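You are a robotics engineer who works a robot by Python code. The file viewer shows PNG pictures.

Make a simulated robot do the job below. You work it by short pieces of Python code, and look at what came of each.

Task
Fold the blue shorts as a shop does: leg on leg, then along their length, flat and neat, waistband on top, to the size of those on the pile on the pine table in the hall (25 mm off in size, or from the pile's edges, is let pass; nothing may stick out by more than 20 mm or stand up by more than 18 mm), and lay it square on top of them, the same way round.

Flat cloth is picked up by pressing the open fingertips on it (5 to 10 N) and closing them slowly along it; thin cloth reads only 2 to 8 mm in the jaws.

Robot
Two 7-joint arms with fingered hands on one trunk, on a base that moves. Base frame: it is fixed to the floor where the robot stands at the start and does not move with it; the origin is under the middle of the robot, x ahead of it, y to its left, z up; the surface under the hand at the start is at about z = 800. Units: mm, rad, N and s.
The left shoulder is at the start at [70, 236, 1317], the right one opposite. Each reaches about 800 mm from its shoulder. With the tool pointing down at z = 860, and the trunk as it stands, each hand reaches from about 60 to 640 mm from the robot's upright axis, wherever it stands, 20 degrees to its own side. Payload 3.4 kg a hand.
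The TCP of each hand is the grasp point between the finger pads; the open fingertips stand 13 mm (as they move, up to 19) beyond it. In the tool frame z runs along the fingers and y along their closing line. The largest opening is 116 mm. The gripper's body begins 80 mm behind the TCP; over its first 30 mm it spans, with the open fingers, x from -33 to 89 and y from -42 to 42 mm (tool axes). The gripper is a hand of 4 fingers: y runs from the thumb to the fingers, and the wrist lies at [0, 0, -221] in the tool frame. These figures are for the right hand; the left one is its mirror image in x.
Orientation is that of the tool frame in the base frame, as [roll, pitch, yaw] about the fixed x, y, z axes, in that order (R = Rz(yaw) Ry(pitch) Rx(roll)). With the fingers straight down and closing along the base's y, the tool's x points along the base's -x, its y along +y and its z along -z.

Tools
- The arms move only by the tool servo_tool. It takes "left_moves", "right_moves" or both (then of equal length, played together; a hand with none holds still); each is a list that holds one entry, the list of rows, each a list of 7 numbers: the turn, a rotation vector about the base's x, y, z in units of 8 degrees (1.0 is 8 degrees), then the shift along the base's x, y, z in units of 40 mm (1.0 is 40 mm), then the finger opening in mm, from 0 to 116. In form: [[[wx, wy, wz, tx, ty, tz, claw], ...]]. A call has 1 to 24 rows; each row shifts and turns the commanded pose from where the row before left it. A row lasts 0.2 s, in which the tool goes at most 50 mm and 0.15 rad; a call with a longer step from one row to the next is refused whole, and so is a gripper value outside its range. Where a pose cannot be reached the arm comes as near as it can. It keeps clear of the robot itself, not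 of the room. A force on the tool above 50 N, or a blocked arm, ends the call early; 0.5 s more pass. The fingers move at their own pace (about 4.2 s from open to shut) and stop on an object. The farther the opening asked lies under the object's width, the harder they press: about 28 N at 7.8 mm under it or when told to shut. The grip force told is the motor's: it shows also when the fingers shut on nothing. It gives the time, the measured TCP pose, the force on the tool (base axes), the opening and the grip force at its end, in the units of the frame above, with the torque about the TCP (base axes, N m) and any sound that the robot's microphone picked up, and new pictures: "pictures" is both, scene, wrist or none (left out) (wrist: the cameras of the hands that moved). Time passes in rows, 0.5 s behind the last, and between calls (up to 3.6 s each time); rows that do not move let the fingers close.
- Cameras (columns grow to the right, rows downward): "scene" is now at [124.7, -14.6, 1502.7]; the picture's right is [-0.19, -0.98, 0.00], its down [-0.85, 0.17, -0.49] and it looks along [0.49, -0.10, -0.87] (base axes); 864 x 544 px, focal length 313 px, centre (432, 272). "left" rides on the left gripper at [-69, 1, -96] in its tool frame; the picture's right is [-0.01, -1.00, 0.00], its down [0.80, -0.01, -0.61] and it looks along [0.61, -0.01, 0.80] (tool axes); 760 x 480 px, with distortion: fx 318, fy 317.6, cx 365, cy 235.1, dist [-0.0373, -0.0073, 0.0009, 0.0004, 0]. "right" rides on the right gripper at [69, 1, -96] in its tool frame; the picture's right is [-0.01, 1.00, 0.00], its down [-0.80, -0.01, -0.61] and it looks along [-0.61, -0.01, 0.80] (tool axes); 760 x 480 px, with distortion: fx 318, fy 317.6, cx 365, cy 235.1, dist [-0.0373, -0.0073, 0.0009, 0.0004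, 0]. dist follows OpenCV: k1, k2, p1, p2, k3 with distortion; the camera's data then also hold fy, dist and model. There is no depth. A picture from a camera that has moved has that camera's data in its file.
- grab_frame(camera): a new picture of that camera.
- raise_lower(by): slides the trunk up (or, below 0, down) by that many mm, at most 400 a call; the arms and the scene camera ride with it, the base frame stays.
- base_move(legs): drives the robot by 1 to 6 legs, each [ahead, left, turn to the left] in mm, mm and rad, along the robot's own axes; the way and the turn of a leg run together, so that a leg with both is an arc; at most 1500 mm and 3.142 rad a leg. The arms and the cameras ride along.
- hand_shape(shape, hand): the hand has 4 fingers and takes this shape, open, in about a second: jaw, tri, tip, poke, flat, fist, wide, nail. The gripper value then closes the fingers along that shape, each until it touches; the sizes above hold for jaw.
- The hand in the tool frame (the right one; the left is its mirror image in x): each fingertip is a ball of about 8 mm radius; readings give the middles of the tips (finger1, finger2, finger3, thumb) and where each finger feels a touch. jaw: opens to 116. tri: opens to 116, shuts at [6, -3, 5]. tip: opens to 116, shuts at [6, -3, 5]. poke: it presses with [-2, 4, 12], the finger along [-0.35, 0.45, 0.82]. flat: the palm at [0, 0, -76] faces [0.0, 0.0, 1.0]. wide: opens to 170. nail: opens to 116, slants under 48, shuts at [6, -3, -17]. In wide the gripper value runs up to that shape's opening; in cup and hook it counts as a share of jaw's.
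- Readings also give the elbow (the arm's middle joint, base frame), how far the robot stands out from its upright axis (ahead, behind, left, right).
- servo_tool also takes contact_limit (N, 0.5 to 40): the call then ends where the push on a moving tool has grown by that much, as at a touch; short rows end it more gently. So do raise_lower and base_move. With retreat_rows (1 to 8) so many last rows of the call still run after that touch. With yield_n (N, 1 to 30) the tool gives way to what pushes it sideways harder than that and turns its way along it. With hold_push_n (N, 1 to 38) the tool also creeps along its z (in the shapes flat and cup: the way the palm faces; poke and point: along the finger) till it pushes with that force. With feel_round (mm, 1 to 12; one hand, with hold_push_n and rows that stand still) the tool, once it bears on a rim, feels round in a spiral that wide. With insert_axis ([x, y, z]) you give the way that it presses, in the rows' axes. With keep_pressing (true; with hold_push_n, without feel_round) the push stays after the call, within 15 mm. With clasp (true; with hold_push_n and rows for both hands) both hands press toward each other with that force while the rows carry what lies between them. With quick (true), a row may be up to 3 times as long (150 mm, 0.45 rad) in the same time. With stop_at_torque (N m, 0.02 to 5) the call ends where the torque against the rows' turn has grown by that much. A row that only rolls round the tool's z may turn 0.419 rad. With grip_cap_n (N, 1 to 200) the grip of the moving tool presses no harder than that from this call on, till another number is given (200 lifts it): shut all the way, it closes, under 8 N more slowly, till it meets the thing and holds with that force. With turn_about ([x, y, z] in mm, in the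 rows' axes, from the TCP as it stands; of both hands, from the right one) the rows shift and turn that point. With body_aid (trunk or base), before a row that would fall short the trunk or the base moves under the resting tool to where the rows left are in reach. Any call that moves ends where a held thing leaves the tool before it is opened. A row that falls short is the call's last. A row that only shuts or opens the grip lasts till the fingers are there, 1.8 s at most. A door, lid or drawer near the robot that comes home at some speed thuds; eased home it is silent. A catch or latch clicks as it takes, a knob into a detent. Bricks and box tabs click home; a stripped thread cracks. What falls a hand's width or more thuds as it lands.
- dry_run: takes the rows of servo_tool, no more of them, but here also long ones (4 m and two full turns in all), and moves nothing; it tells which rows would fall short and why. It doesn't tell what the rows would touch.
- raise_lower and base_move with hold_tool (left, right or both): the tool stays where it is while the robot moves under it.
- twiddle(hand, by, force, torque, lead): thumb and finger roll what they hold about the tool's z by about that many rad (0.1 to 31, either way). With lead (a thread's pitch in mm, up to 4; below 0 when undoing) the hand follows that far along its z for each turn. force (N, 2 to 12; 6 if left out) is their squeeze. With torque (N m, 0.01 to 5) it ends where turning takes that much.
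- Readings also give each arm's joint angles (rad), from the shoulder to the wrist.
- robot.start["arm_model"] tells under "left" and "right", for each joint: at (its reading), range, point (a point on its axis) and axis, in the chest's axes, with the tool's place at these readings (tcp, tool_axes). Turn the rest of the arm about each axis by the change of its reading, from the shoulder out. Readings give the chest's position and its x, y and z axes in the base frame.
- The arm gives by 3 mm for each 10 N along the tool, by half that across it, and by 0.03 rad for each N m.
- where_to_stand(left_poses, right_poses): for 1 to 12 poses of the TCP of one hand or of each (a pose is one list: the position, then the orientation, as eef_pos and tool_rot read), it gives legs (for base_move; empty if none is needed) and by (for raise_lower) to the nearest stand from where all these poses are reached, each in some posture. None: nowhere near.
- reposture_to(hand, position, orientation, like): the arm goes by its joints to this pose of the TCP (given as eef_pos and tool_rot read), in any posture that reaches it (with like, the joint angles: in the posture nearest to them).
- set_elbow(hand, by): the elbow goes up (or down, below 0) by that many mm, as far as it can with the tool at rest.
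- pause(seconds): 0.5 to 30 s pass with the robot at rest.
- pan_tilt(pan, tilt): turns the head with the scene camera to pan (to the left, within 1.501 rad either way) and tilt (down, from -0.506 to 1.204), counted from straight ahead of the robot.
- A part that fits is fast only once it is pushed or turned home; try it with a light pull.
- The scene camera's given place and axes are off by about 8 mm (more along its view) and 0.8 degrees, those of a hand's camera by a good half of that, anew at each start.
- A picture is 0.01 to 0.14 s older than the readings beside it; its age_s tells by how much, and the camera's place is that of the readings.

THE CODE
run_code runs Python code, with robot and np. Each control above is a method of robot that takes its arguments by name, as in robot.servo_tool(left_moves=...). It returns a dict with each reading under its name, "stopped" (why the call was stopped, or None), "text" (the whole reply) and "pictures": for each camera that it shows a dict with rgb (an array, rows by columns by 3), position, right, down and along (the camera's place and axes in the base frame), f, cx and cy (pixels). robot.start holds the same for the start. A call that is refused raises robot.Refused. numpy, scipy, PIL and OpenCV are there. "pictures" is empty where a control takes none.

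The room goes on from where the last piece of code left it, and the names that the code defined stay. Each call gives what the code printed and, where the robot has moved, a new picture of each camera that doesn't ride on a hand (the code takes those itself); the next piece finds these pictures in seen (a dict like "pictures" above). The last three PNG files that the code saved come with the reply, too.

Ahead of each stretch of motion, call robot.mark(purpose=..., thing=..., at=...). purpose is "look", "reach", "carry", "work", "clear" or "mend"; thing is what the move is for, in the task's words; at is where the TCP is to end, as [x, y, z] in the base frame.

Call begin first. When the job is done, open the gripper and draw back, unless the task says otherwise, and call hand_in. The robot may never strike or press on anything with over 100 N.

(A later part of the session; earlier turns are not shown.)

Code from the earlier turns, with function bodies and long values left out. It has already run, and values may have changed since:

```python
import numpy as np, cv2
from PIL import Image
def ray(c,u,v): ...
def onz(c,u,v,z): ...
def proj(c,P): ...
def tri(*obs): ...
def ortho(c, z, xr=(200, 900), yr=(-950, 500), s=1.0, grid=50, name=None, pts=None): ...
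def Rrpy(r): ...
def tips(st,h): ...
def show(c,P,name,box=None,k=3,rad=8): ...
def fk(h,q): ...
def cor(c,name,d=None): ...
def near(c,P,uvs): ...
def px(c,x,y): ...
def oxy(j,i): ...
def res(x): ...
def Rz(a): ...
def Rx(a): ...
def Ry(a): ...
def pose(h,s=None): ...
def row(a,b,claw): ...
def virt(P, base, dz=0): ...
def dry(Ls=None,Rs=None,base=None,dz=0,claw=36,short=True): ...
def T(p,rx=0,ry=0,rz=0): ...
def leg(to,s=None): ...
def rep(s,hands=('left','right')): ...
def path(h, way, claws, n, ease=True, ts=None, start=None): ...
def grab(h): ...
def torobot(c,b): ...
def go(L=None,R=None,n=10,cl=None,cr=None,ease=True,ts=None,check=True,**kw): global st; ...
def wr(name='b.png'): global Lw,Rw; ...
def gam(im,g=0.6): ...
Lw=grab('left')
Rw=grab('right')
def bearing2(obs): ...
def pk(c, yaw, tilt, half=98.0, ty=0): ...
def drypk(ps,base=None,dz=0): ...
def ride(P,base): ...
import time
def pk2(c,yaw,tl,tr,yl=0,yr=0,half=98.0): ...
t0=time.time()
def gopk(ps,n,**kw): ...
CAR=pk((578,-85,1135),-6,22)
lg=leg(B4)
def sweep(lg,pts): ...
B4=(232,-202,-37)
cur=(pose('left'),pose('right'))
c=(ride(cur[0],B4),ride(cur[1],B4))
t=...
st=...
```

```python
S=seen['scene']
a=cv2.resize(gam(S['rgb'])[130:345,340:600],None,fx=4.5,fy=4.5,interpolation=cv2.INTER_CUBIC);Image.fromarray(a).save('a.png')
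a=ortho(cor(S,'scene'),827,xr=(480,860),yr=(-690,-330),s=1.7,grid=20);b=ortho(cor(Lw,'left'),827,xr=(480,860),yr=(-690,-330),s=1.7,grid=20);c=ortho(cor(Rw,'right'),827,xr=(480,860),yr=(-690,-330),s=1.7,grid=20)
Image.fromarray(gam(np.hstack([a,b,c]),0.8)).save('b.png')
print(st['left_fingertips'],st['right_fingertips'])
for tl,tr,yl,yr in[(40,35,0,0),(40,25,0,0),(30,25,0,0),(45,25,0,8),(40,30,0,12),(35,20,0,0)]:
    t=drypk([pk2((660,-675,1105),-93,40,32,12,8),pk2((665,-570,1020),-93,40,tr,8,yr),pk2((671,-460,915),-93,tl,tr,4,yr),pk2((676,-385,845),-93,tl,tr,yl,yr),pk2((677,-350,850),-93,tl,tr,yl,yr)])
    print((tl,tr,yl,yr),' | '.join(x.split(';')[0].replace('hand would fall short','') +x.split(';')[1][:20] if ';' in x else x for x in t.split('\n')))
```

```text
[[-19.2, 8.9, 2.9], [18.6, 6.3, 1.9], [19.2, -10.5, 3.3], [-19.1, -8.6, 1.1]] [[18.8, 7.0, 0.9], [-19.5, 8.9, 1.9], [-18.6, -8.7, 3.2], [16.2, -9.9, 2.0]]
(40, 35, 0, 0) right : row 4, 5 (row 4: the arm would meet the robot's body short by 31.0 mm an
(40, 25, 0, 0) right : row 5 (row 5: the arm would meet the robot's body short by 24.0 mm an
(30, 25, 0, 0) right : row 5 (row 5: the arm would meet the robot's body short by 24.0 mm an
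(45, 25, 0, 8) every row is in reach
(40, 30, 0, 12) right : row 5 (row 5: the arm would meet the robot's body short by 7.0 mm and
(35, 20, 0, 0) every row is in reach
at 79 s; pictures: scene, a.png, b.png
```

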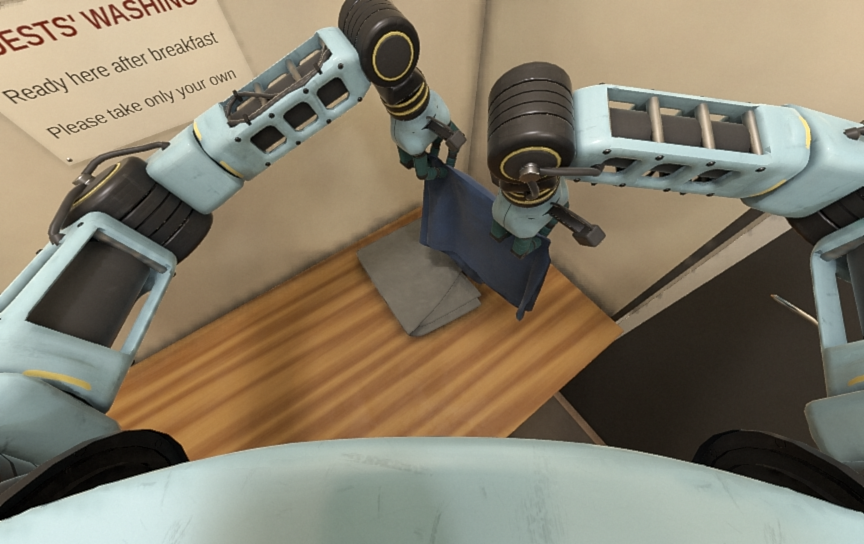

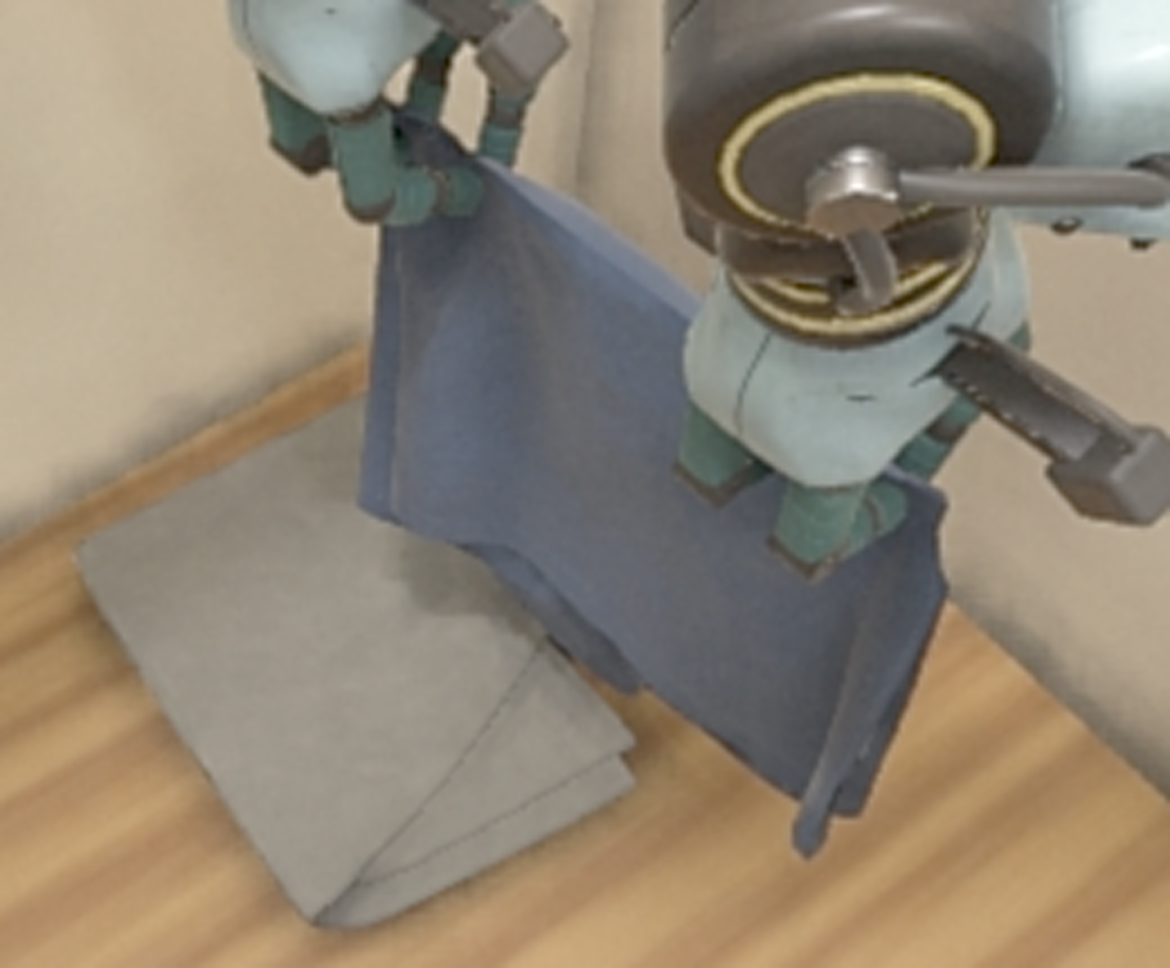

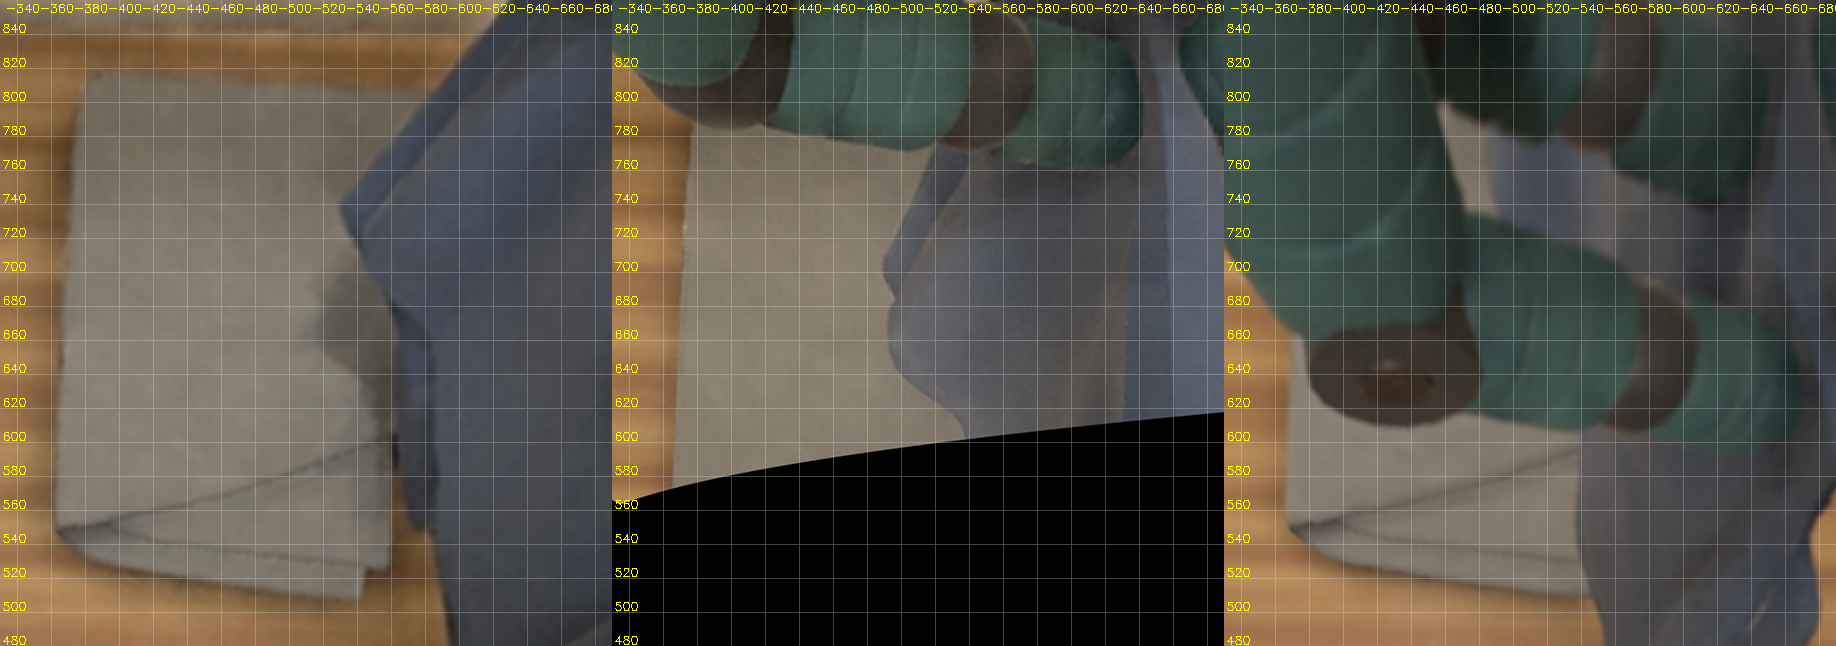

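```python
def cx(y): return 680+(y+387)*np.tan(np.radians(3))
Y=-93.3
W=[pk2((cx(-690),-690,1100),Y,42,34,15,8),pk2((cx(-680),-680,1045),Y,42,34,14,8),pk2((cx(-648),-648,1000),Y,40,32,12,8),pk2((cx(-520),-520,920),Y,38,28,6,6),pk2((cx(-405),-405,853),Y,36,25,0,5)]
t=drypk([pk2((625,-630,1130),-90,34,29,8,4)]+W);print(t)
if t.startswith('every'):
    robot.mark(purpose="carry",thing="the folded blue shorts, onto the pile",at=[777,-411,853])
    ok=gopk([pk2((625,-630,1130),-90,34,29,8,4),W[0]],n=10)
    if ok and st['stopped'] is None:
        S5=grab('scene');Image.fromarray(S5['rgb']).save('a.png')
        gopk(W[1:],n=24)
    wr()
```

```text
every row is in reach
t 82.0 stopped None base [229.8, -200.1, -0.647] chest z 1313.0 out [750.0, 260.0, 290.0, 430.0]
left [762.0, -696.9, 1099.9] [-42.5 -12.7 177.4] F [-7.3, 1.1, -0.6] w 12.6 g 27.3 elb [604.0, -262.0, 1262.0] q [1.333, -0.131, -1.138, 0.579, 1.012, -0.845, -0.22]
right [567.2, -685.6, 1099.3] [-34.5  -5.9  -2.5] F [2.6, 0.5, -1.5] w 13.8 g 28.1 elb [264.0, -678.0, 1327.0] q [1.651, 0.579, -1.756, 1.745, -2.107, 1.628, 2.117]
t 87.7 stopped None base [229.9, -200.1, -0.647] chest z 1313.8 out [600.0, 260.0, 460.0, 300.0]
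left [777.0, -408.1, 853.9] [-36.    1.8 177.6] F [-4.1, -0.9, 0.0] w 12.6 g 27.8 elb [649.0, -27.0, 1149.0] q [0.71, 0.686, -1.133, 1.258, 1.41, -0.695, -0.698]
right [580.9, -397.1, 853.6] [-25.6  -3.9  -3.2] F [-0.1, -1.4, 1.0] w 13.8 g 27.8 elb [371.0, -505.0, 1175.0] q [1.052, -0.183, -1.906, 1.206, -2.321, 1.522, 2.59]
at 88 s; pictures: scene, a.png, b.png
```

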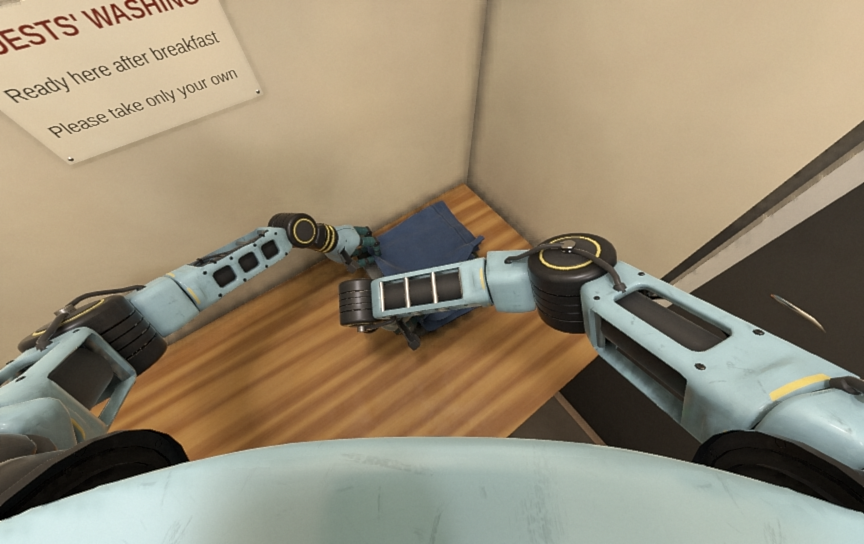

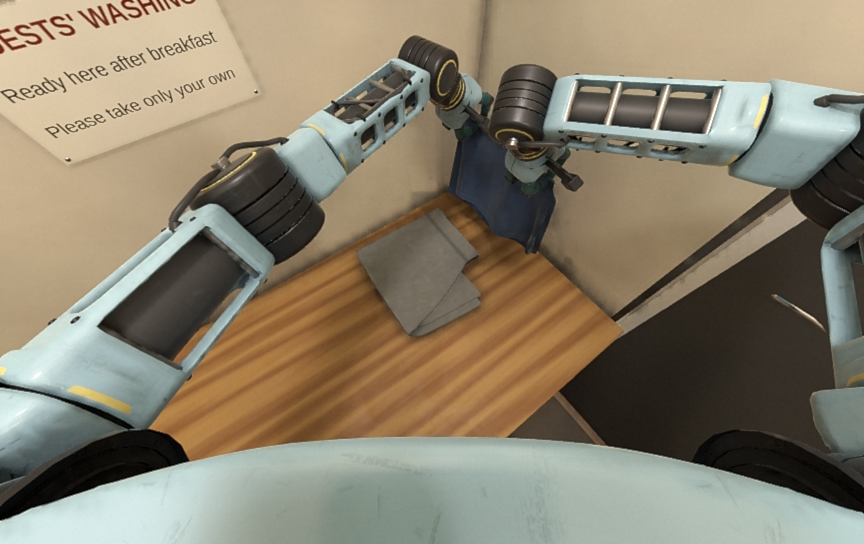

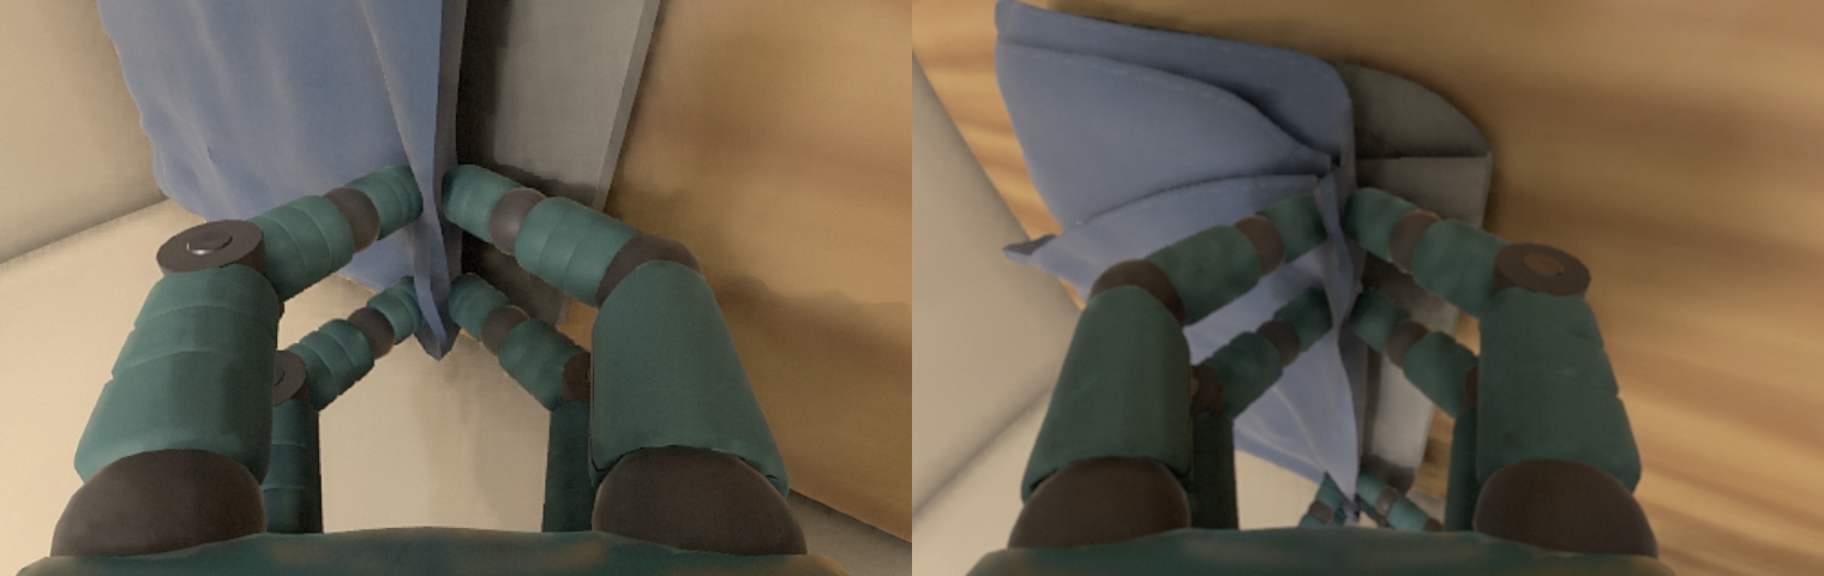

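```python
PILE=np.array([[817,-383],[806,-644],[618,-635],[614,-592],[603,-562],[527,-560],[509,-545],[528,-385],[550,-362]],float)
def over(c,name,z=833,s=2.2,xr=(470,870),yr=(-710,-320),g=0.7,grid=20):
    im=gam(ortho(cor(c,name),z,xr=xr,yr=yr,s=s,grid=grid),g).copy()
    pts=np.array([[(yr[1]-p[1])*s,(xr[1]-p[0])*s] for p in PILE]).round().astype(np.int32)
    cv2.polylines(im,[pts],True,(255,60,60),1);return im
S=seen['scene']
Image.fromarray(np.hstack([over(S,'scene'),over(Rw,'right')])).save('a.png')
Image.fromarray(cv2.resize(gam(S['rgb'])[185:355,340:520],None,fx=6,fy=6,interpolation=cv2.INTER_CUBIC)).save('b.png')
```

```text
at 88 s; pictures: a.png, b.png
```

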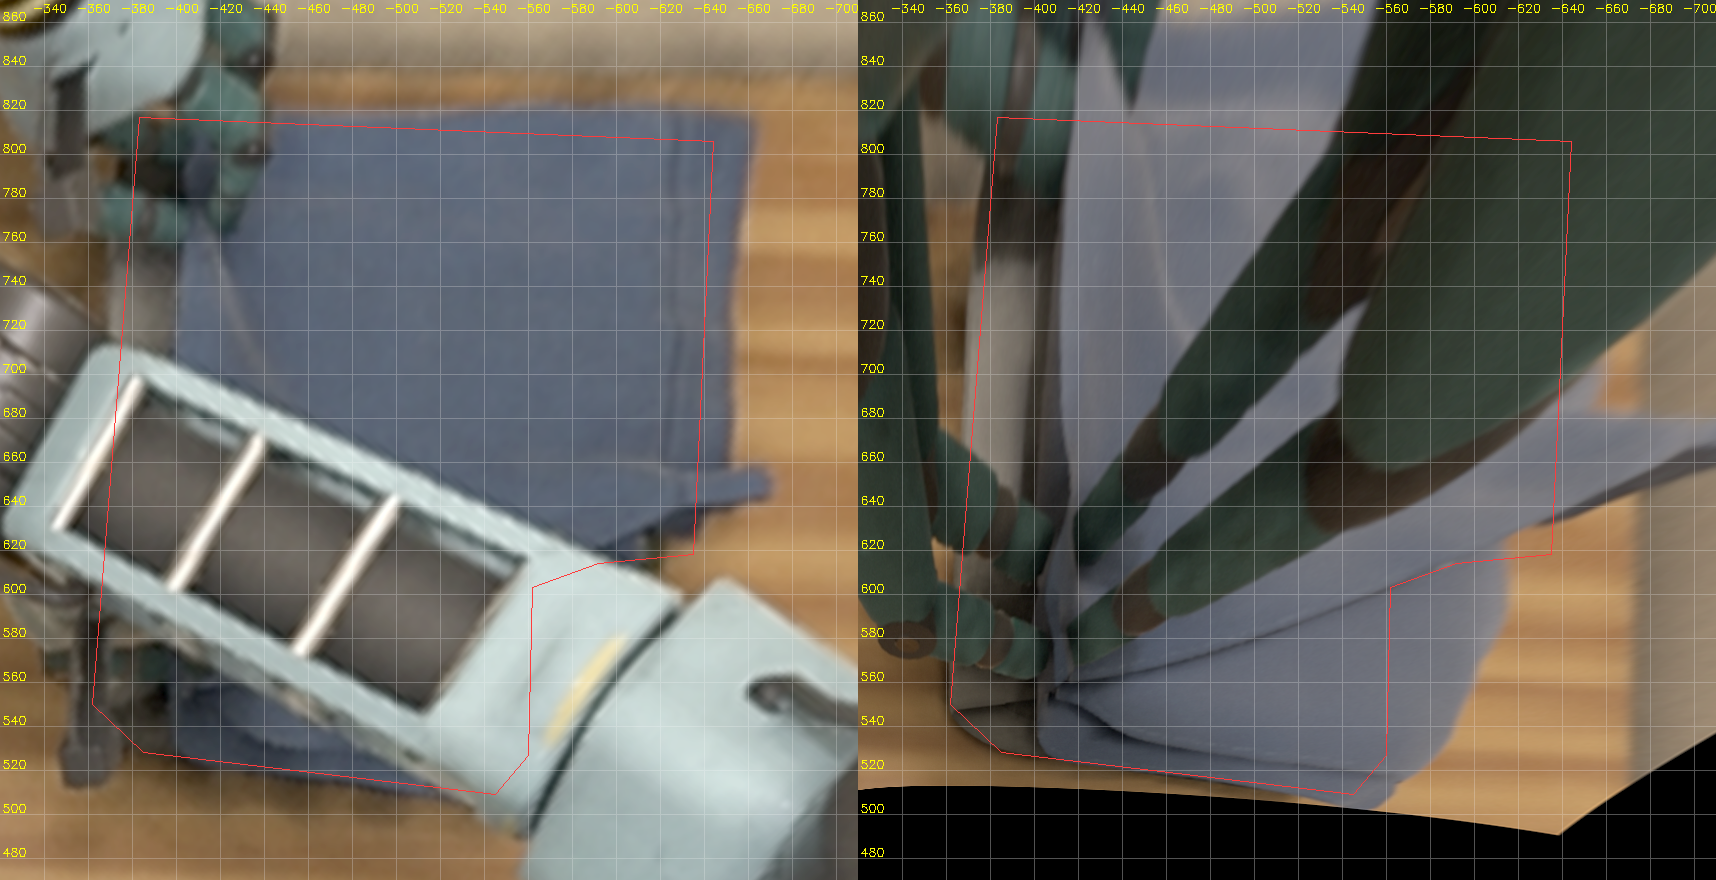

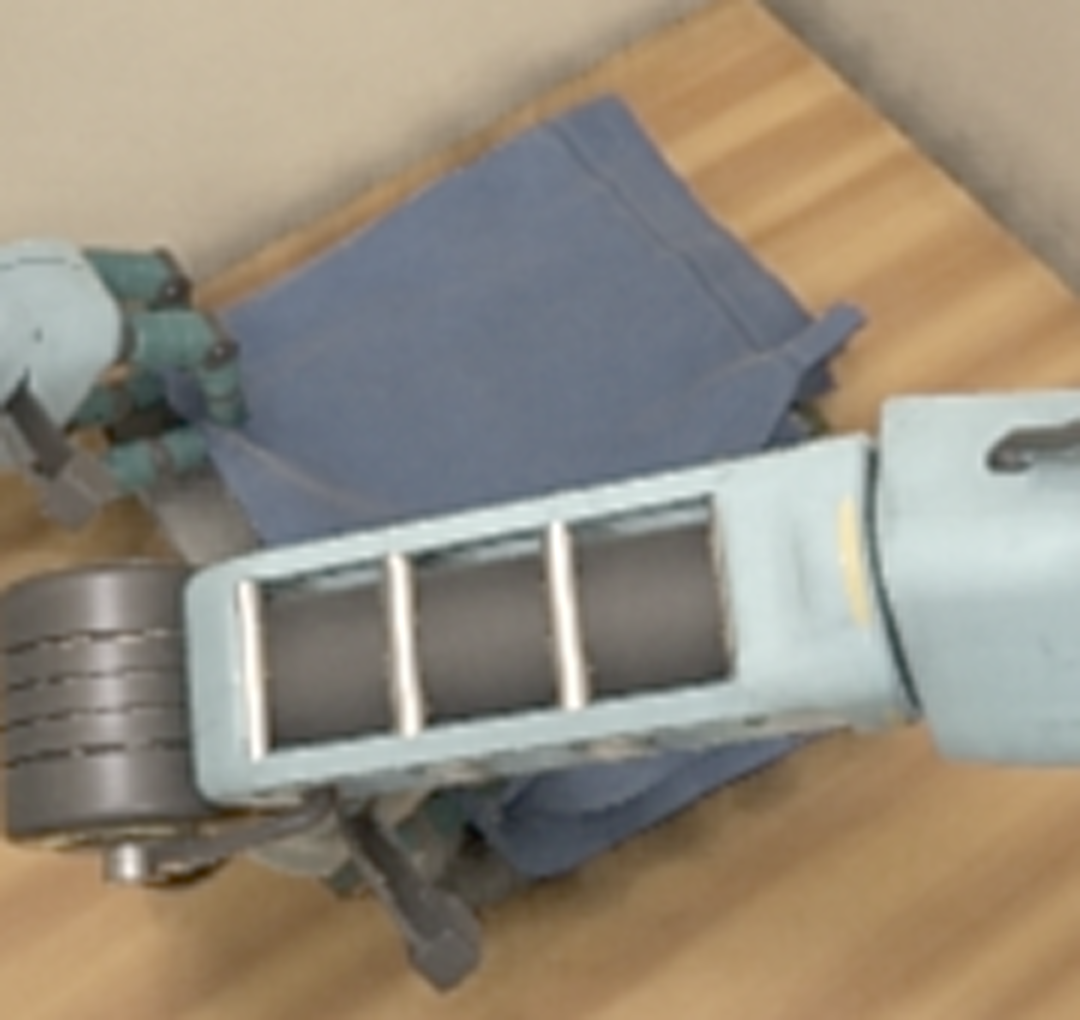

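```python
robot.mark(purpose="carry",thing="the folded blue shorts, onto the pile",at=[778,-389,845])
gopk([pk2((679.5,-383,845),Y,36,27,0,3,half=97)],n=5);wr()
S=grab('scene');Image.fromarray(np.hstack([over(S,'scene',z=836),over(Rw,'right',z=830)])).save('a.png')
```

```text
t 89.3 stopped None base [229.9, -200.1, -0.647] chest z 1313.8 out [580.0, 260.0, 470.0, 300.0]
left [776.8, -388.8, 845.0] [-36.3   2.1 177.2] F [-3.1, -1.1, 1.1] w 12.6 g 28.7 elb [646.0, -13.0, 1148.0] q [0.67, 0.726, -1.117, 1.276, 1.449, -0.677, -0.759]
right [582.7, -377.7, 845.3] [-26.6  -1.5  -3.1] F [-0.6, -1.9, 1.6] w 13.8 g 28.5 elb [376.0, -473.0, 1169.0] q [1.004, -0.293, -1.915, 1.047, -2.304, 1.536, 2.559]
at 90 s; pictures: scene, b.png, a.png
```

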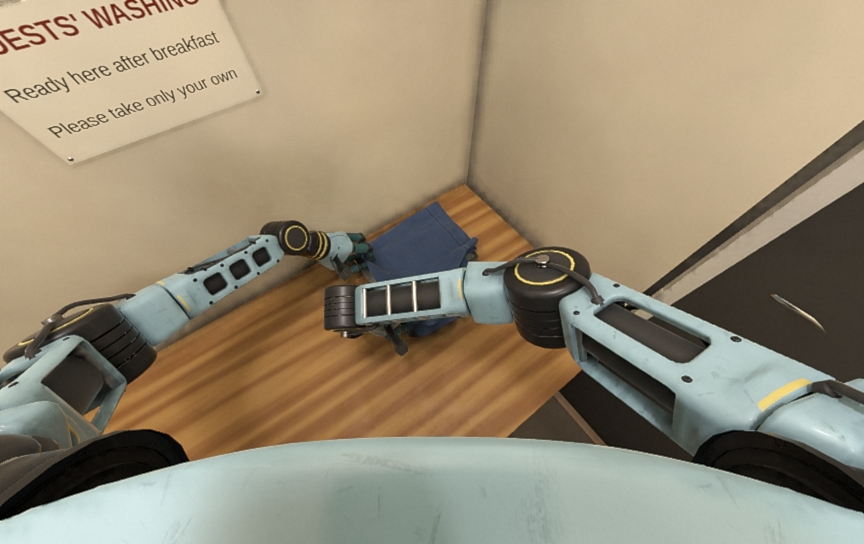

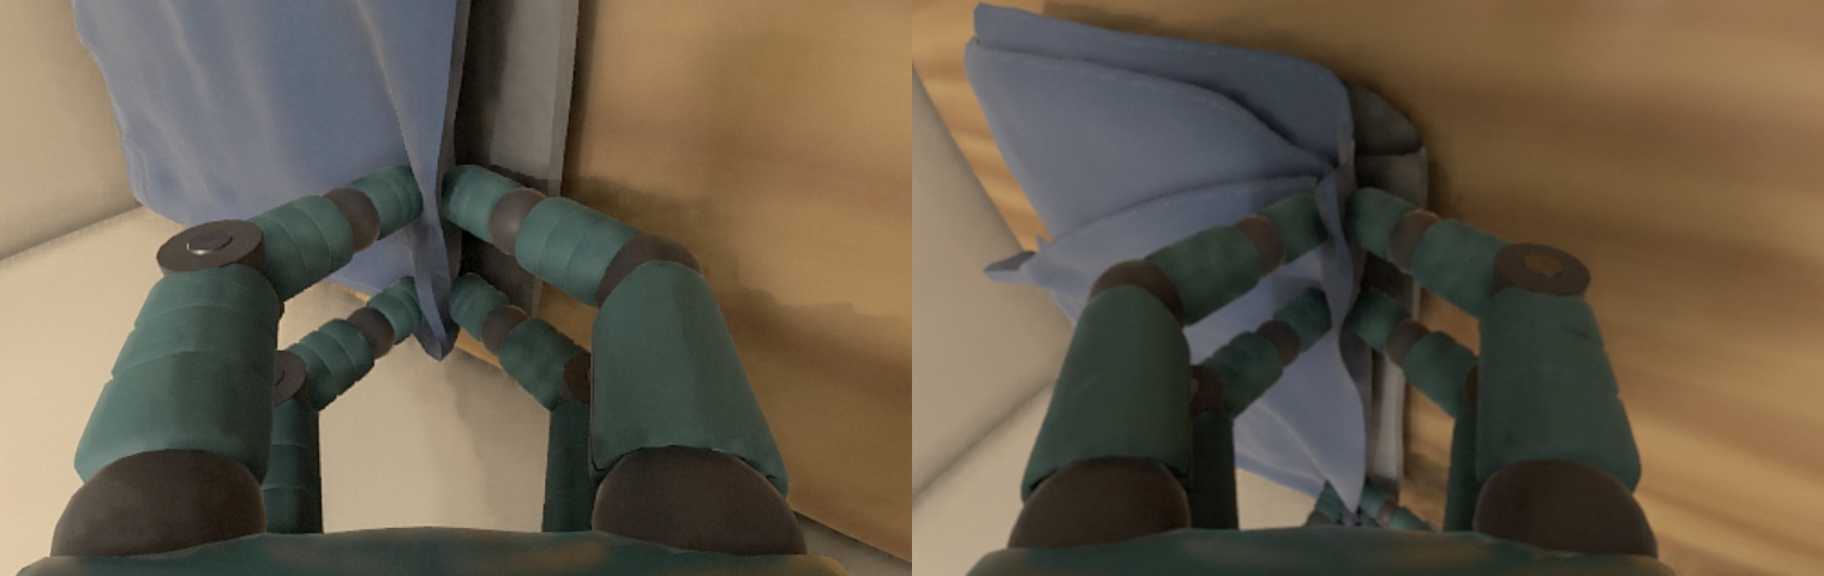

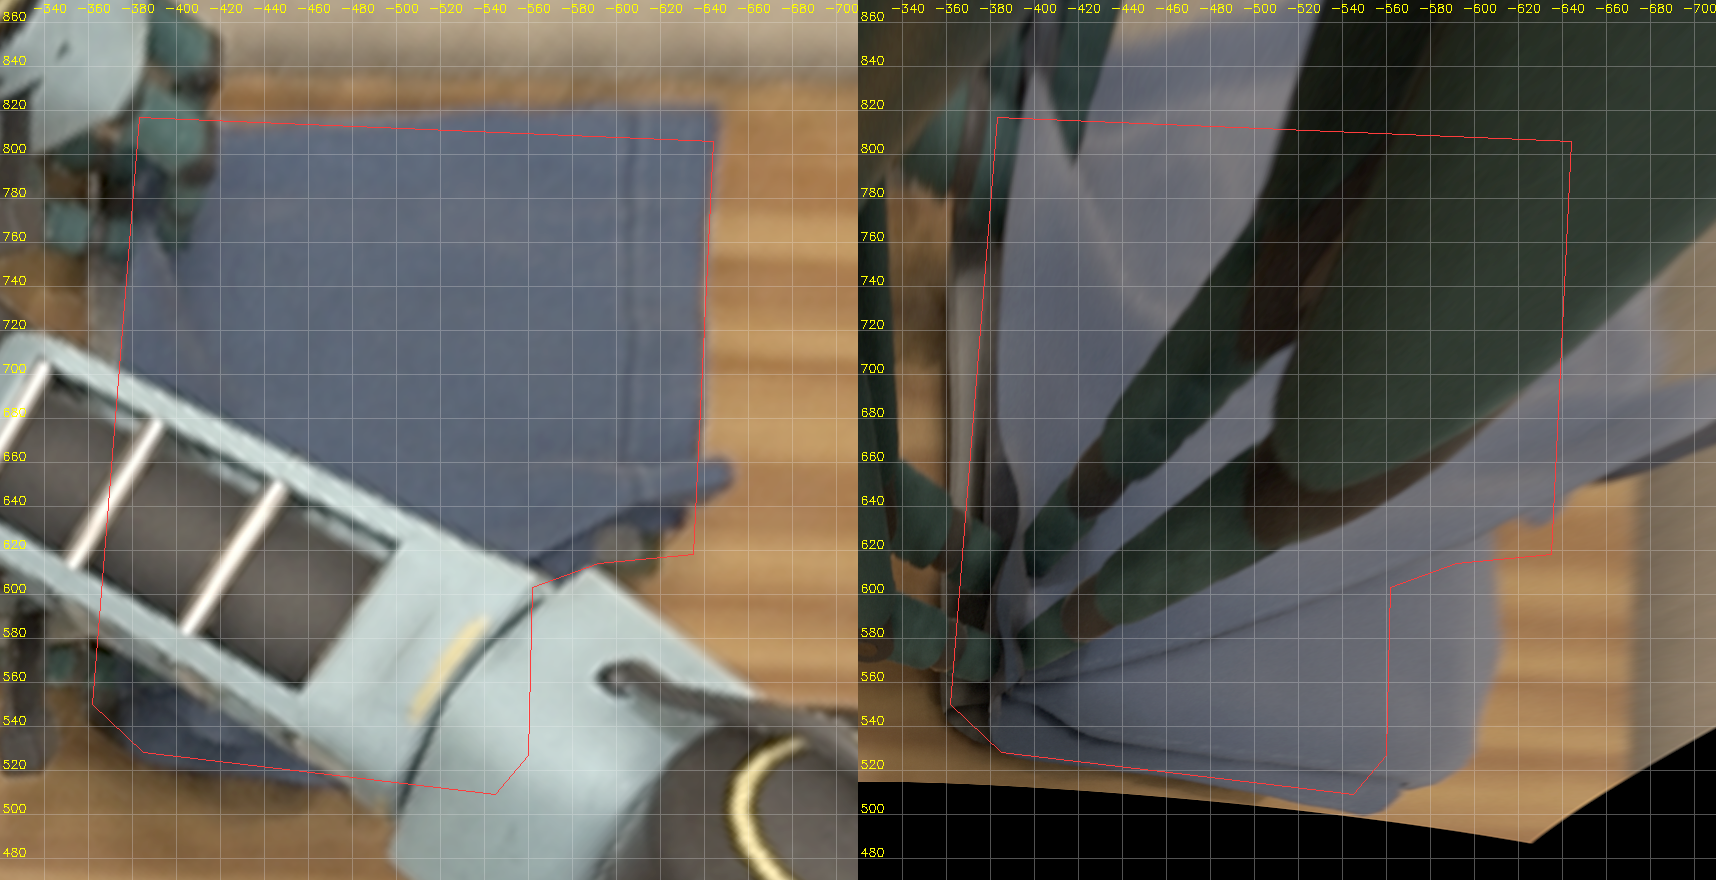

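```python
box=(345,190,505,350)
def crop(c,box,k,g=0.55): return cv2.resize(gam(c['rgb'],g)[box[1]:box[3],box[0]:box[2]],None,fx=k,fy=k,interpolation=cv2.INTER_CUBIC)
Image.fromarray(np.hstack([crop(S5,box,5.5),crop(S,box,5.5)])).save('a.png')
def drawpile(c,name,z=827,g=0.5):
    im=gam(c['rgb'],g).copy();im=cv2.resize(im,None,fx=2,fy=2,interpolation=cv2.INTER_CUBIC);cc=cor(c,name)
    for i in range(len(PILE)):
        P=np.c_[np.linspace(PILE[i],PILE[(i+1)%len(PILE)],40),np.full(40,z)];u,v=proj(cc,P)
        for a,b in zip(u,v):
            if a>-500: cv2.circle(im,(int(2*a+1),int(2*b+1)),1,(255,0,0),-1)
    return im
Image.fromarray(np.hstack([drawpile(Lw,'left')[:800,400:1300],drawpile(Rw,'right')[:800,50:1000]])).save('b.png')
```

```text
at 90 s; pictures: a.png, b.png
```

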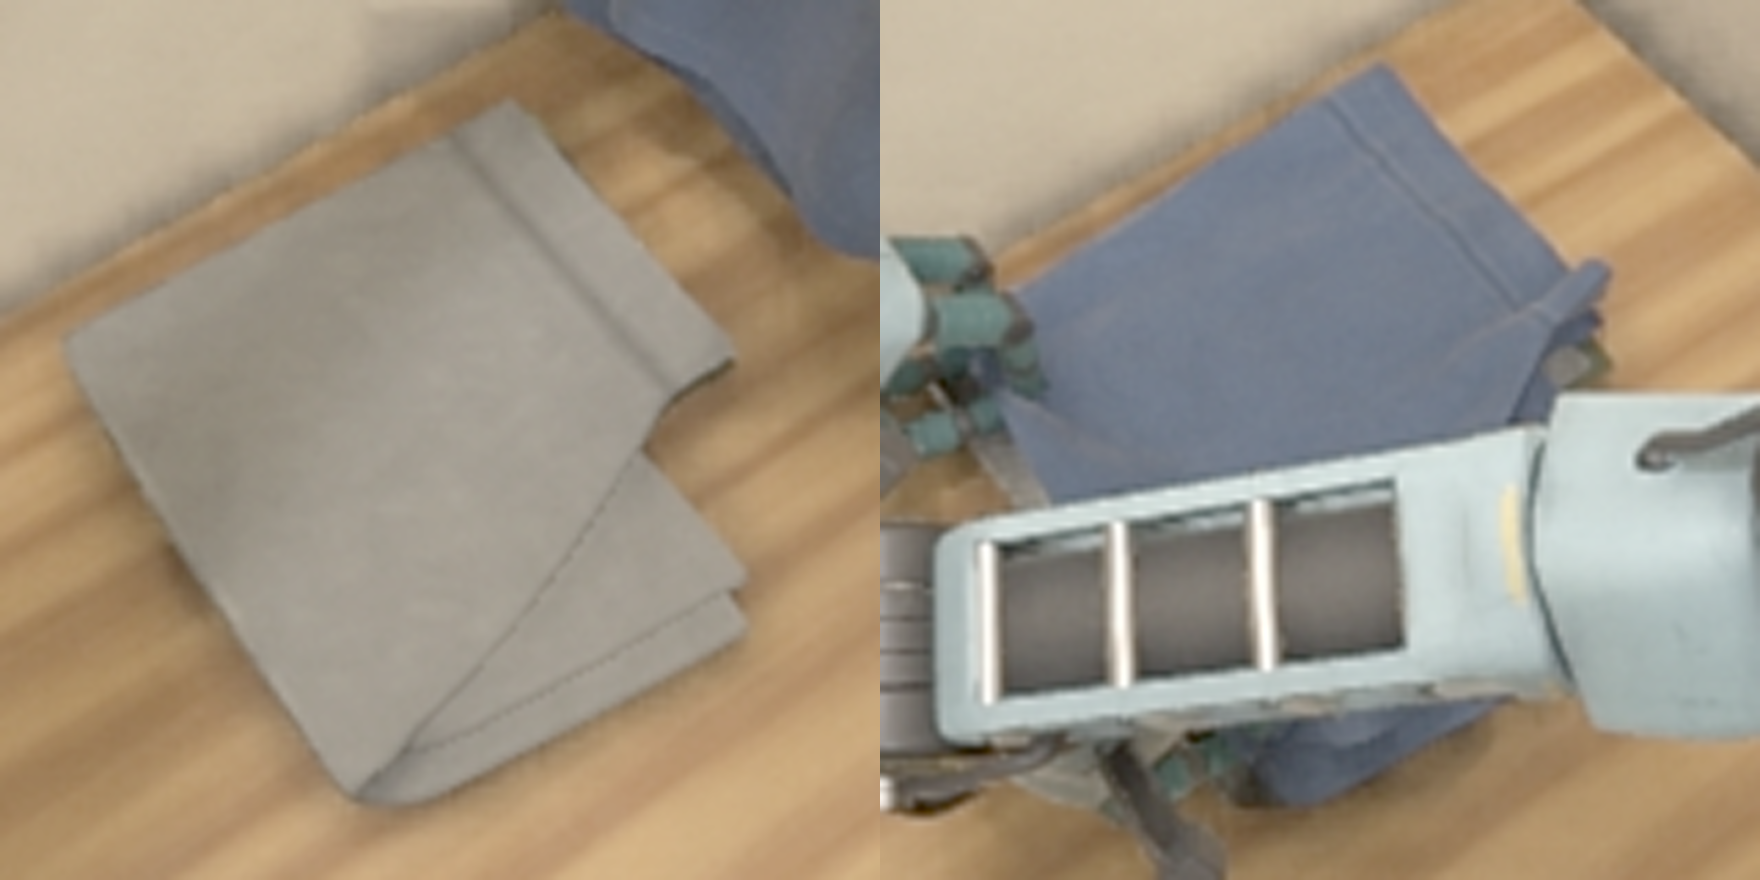

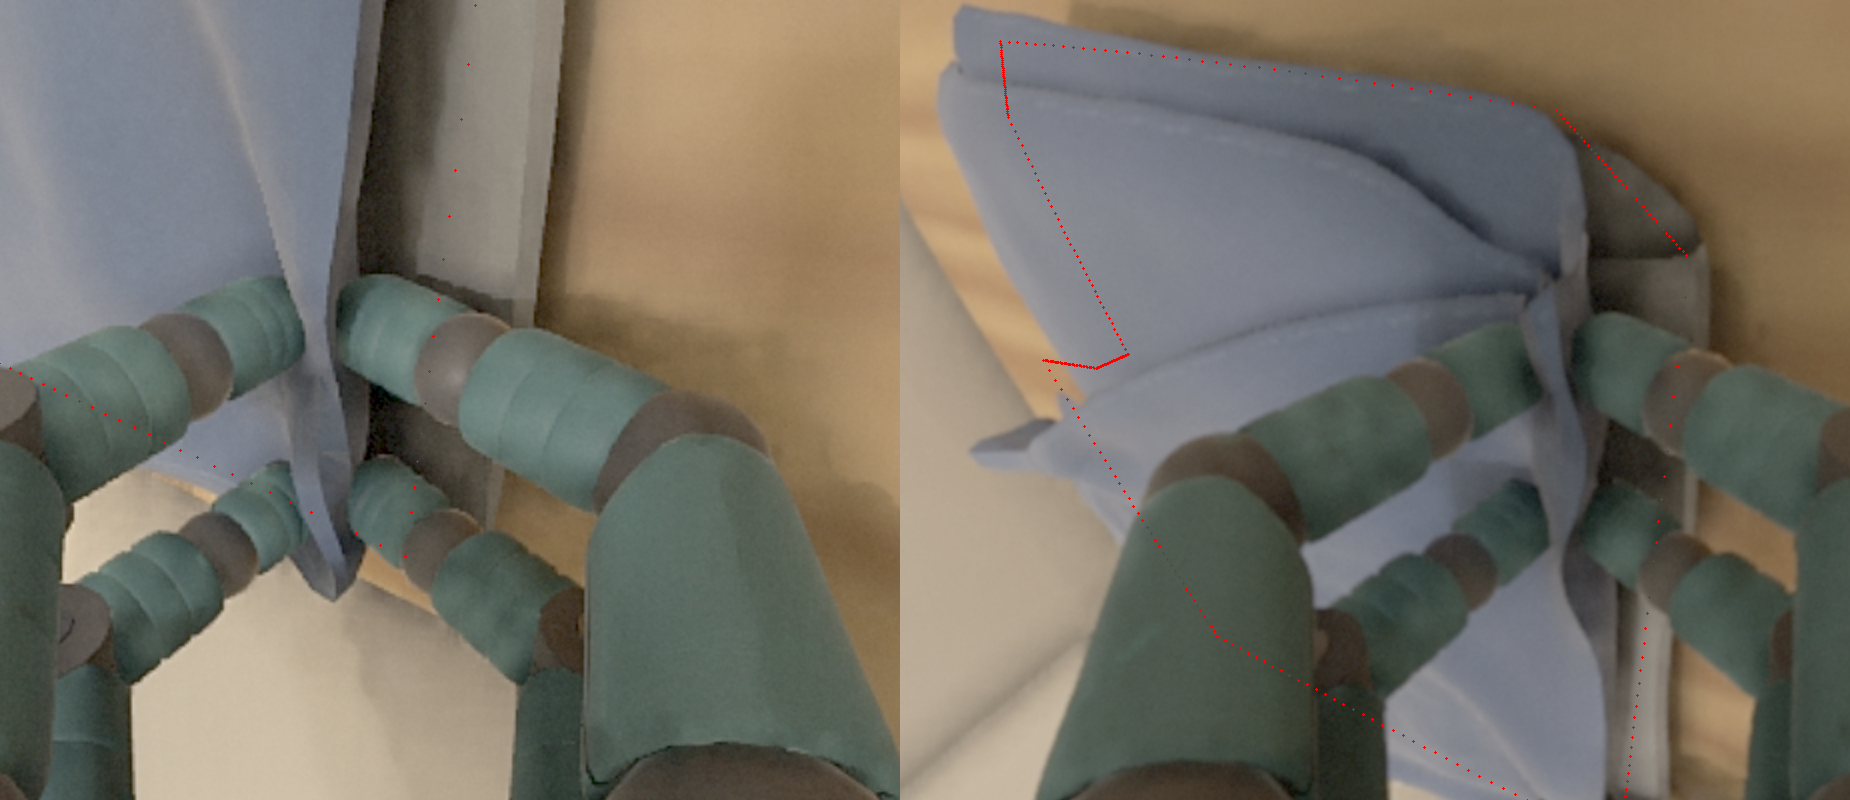

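```python
robot.mark(purpose="mend",thing="square the folded blue shorts on the pile",at=[780,-373,849])
E=pk2((682.5,-372,849),-90.6,36,27,0,3,half=97)
L0p,R0p=pose('left'),pose('right')
Lm=(np.array([778.5,-388,898.]),E[0][1]);Rm=(np.array([585,-378,880.]),E[1][1])
Lm2=(np.array([779,-379,880.]),E[0][1]);Rm2=(np.array([585.3,-374,869.]),E[1][1])
go([Lm,Lm2,E[0]],[Rm,Rm2,E[1]],n=12,cl=[0]*4,cr=[0]*4,ts=[0,.5,.72,1]);wr()
S=grab('scene');Image.fromarray(np.hstack([over(S,'scene',z=836),over(Rw,'right',z=830)])).save('a.png')
Image.fromarray(np.hstack([drawpile(Lw,'left')[:800,400:1300],drawpile(Rw,'right')[:800,50:1000]])).save('b.png')
```

```text
t 93.3 stopped None base [229.9, -200.1, -0.647] chest z 1313.8 out [580.0, 260.0, 480.0, 300.0]
left [778.8, -373.7, 849.0] [-35.9   0.6 179.4] F [-3.2, 0.5, 0.2] w 12.6 g 28.2 elb [646.0, 3.0, 1152.0] q [0.641, 0.782, -1.101, 1.349, 1.4, -0.663, -0.667]
right [584.4, -371.8, 848.9] [-27.   -2.5  -0.7] F [-1.1, 1.3, 0.4] w 13.8 g 28.4 elb [377.9, -471.0, 1171.0] q [1.011, -0.304, -1.925, 1.063, -2.309, 1.539, 2.538]
at 93 s; pictures: scene, a.png, b.png
```

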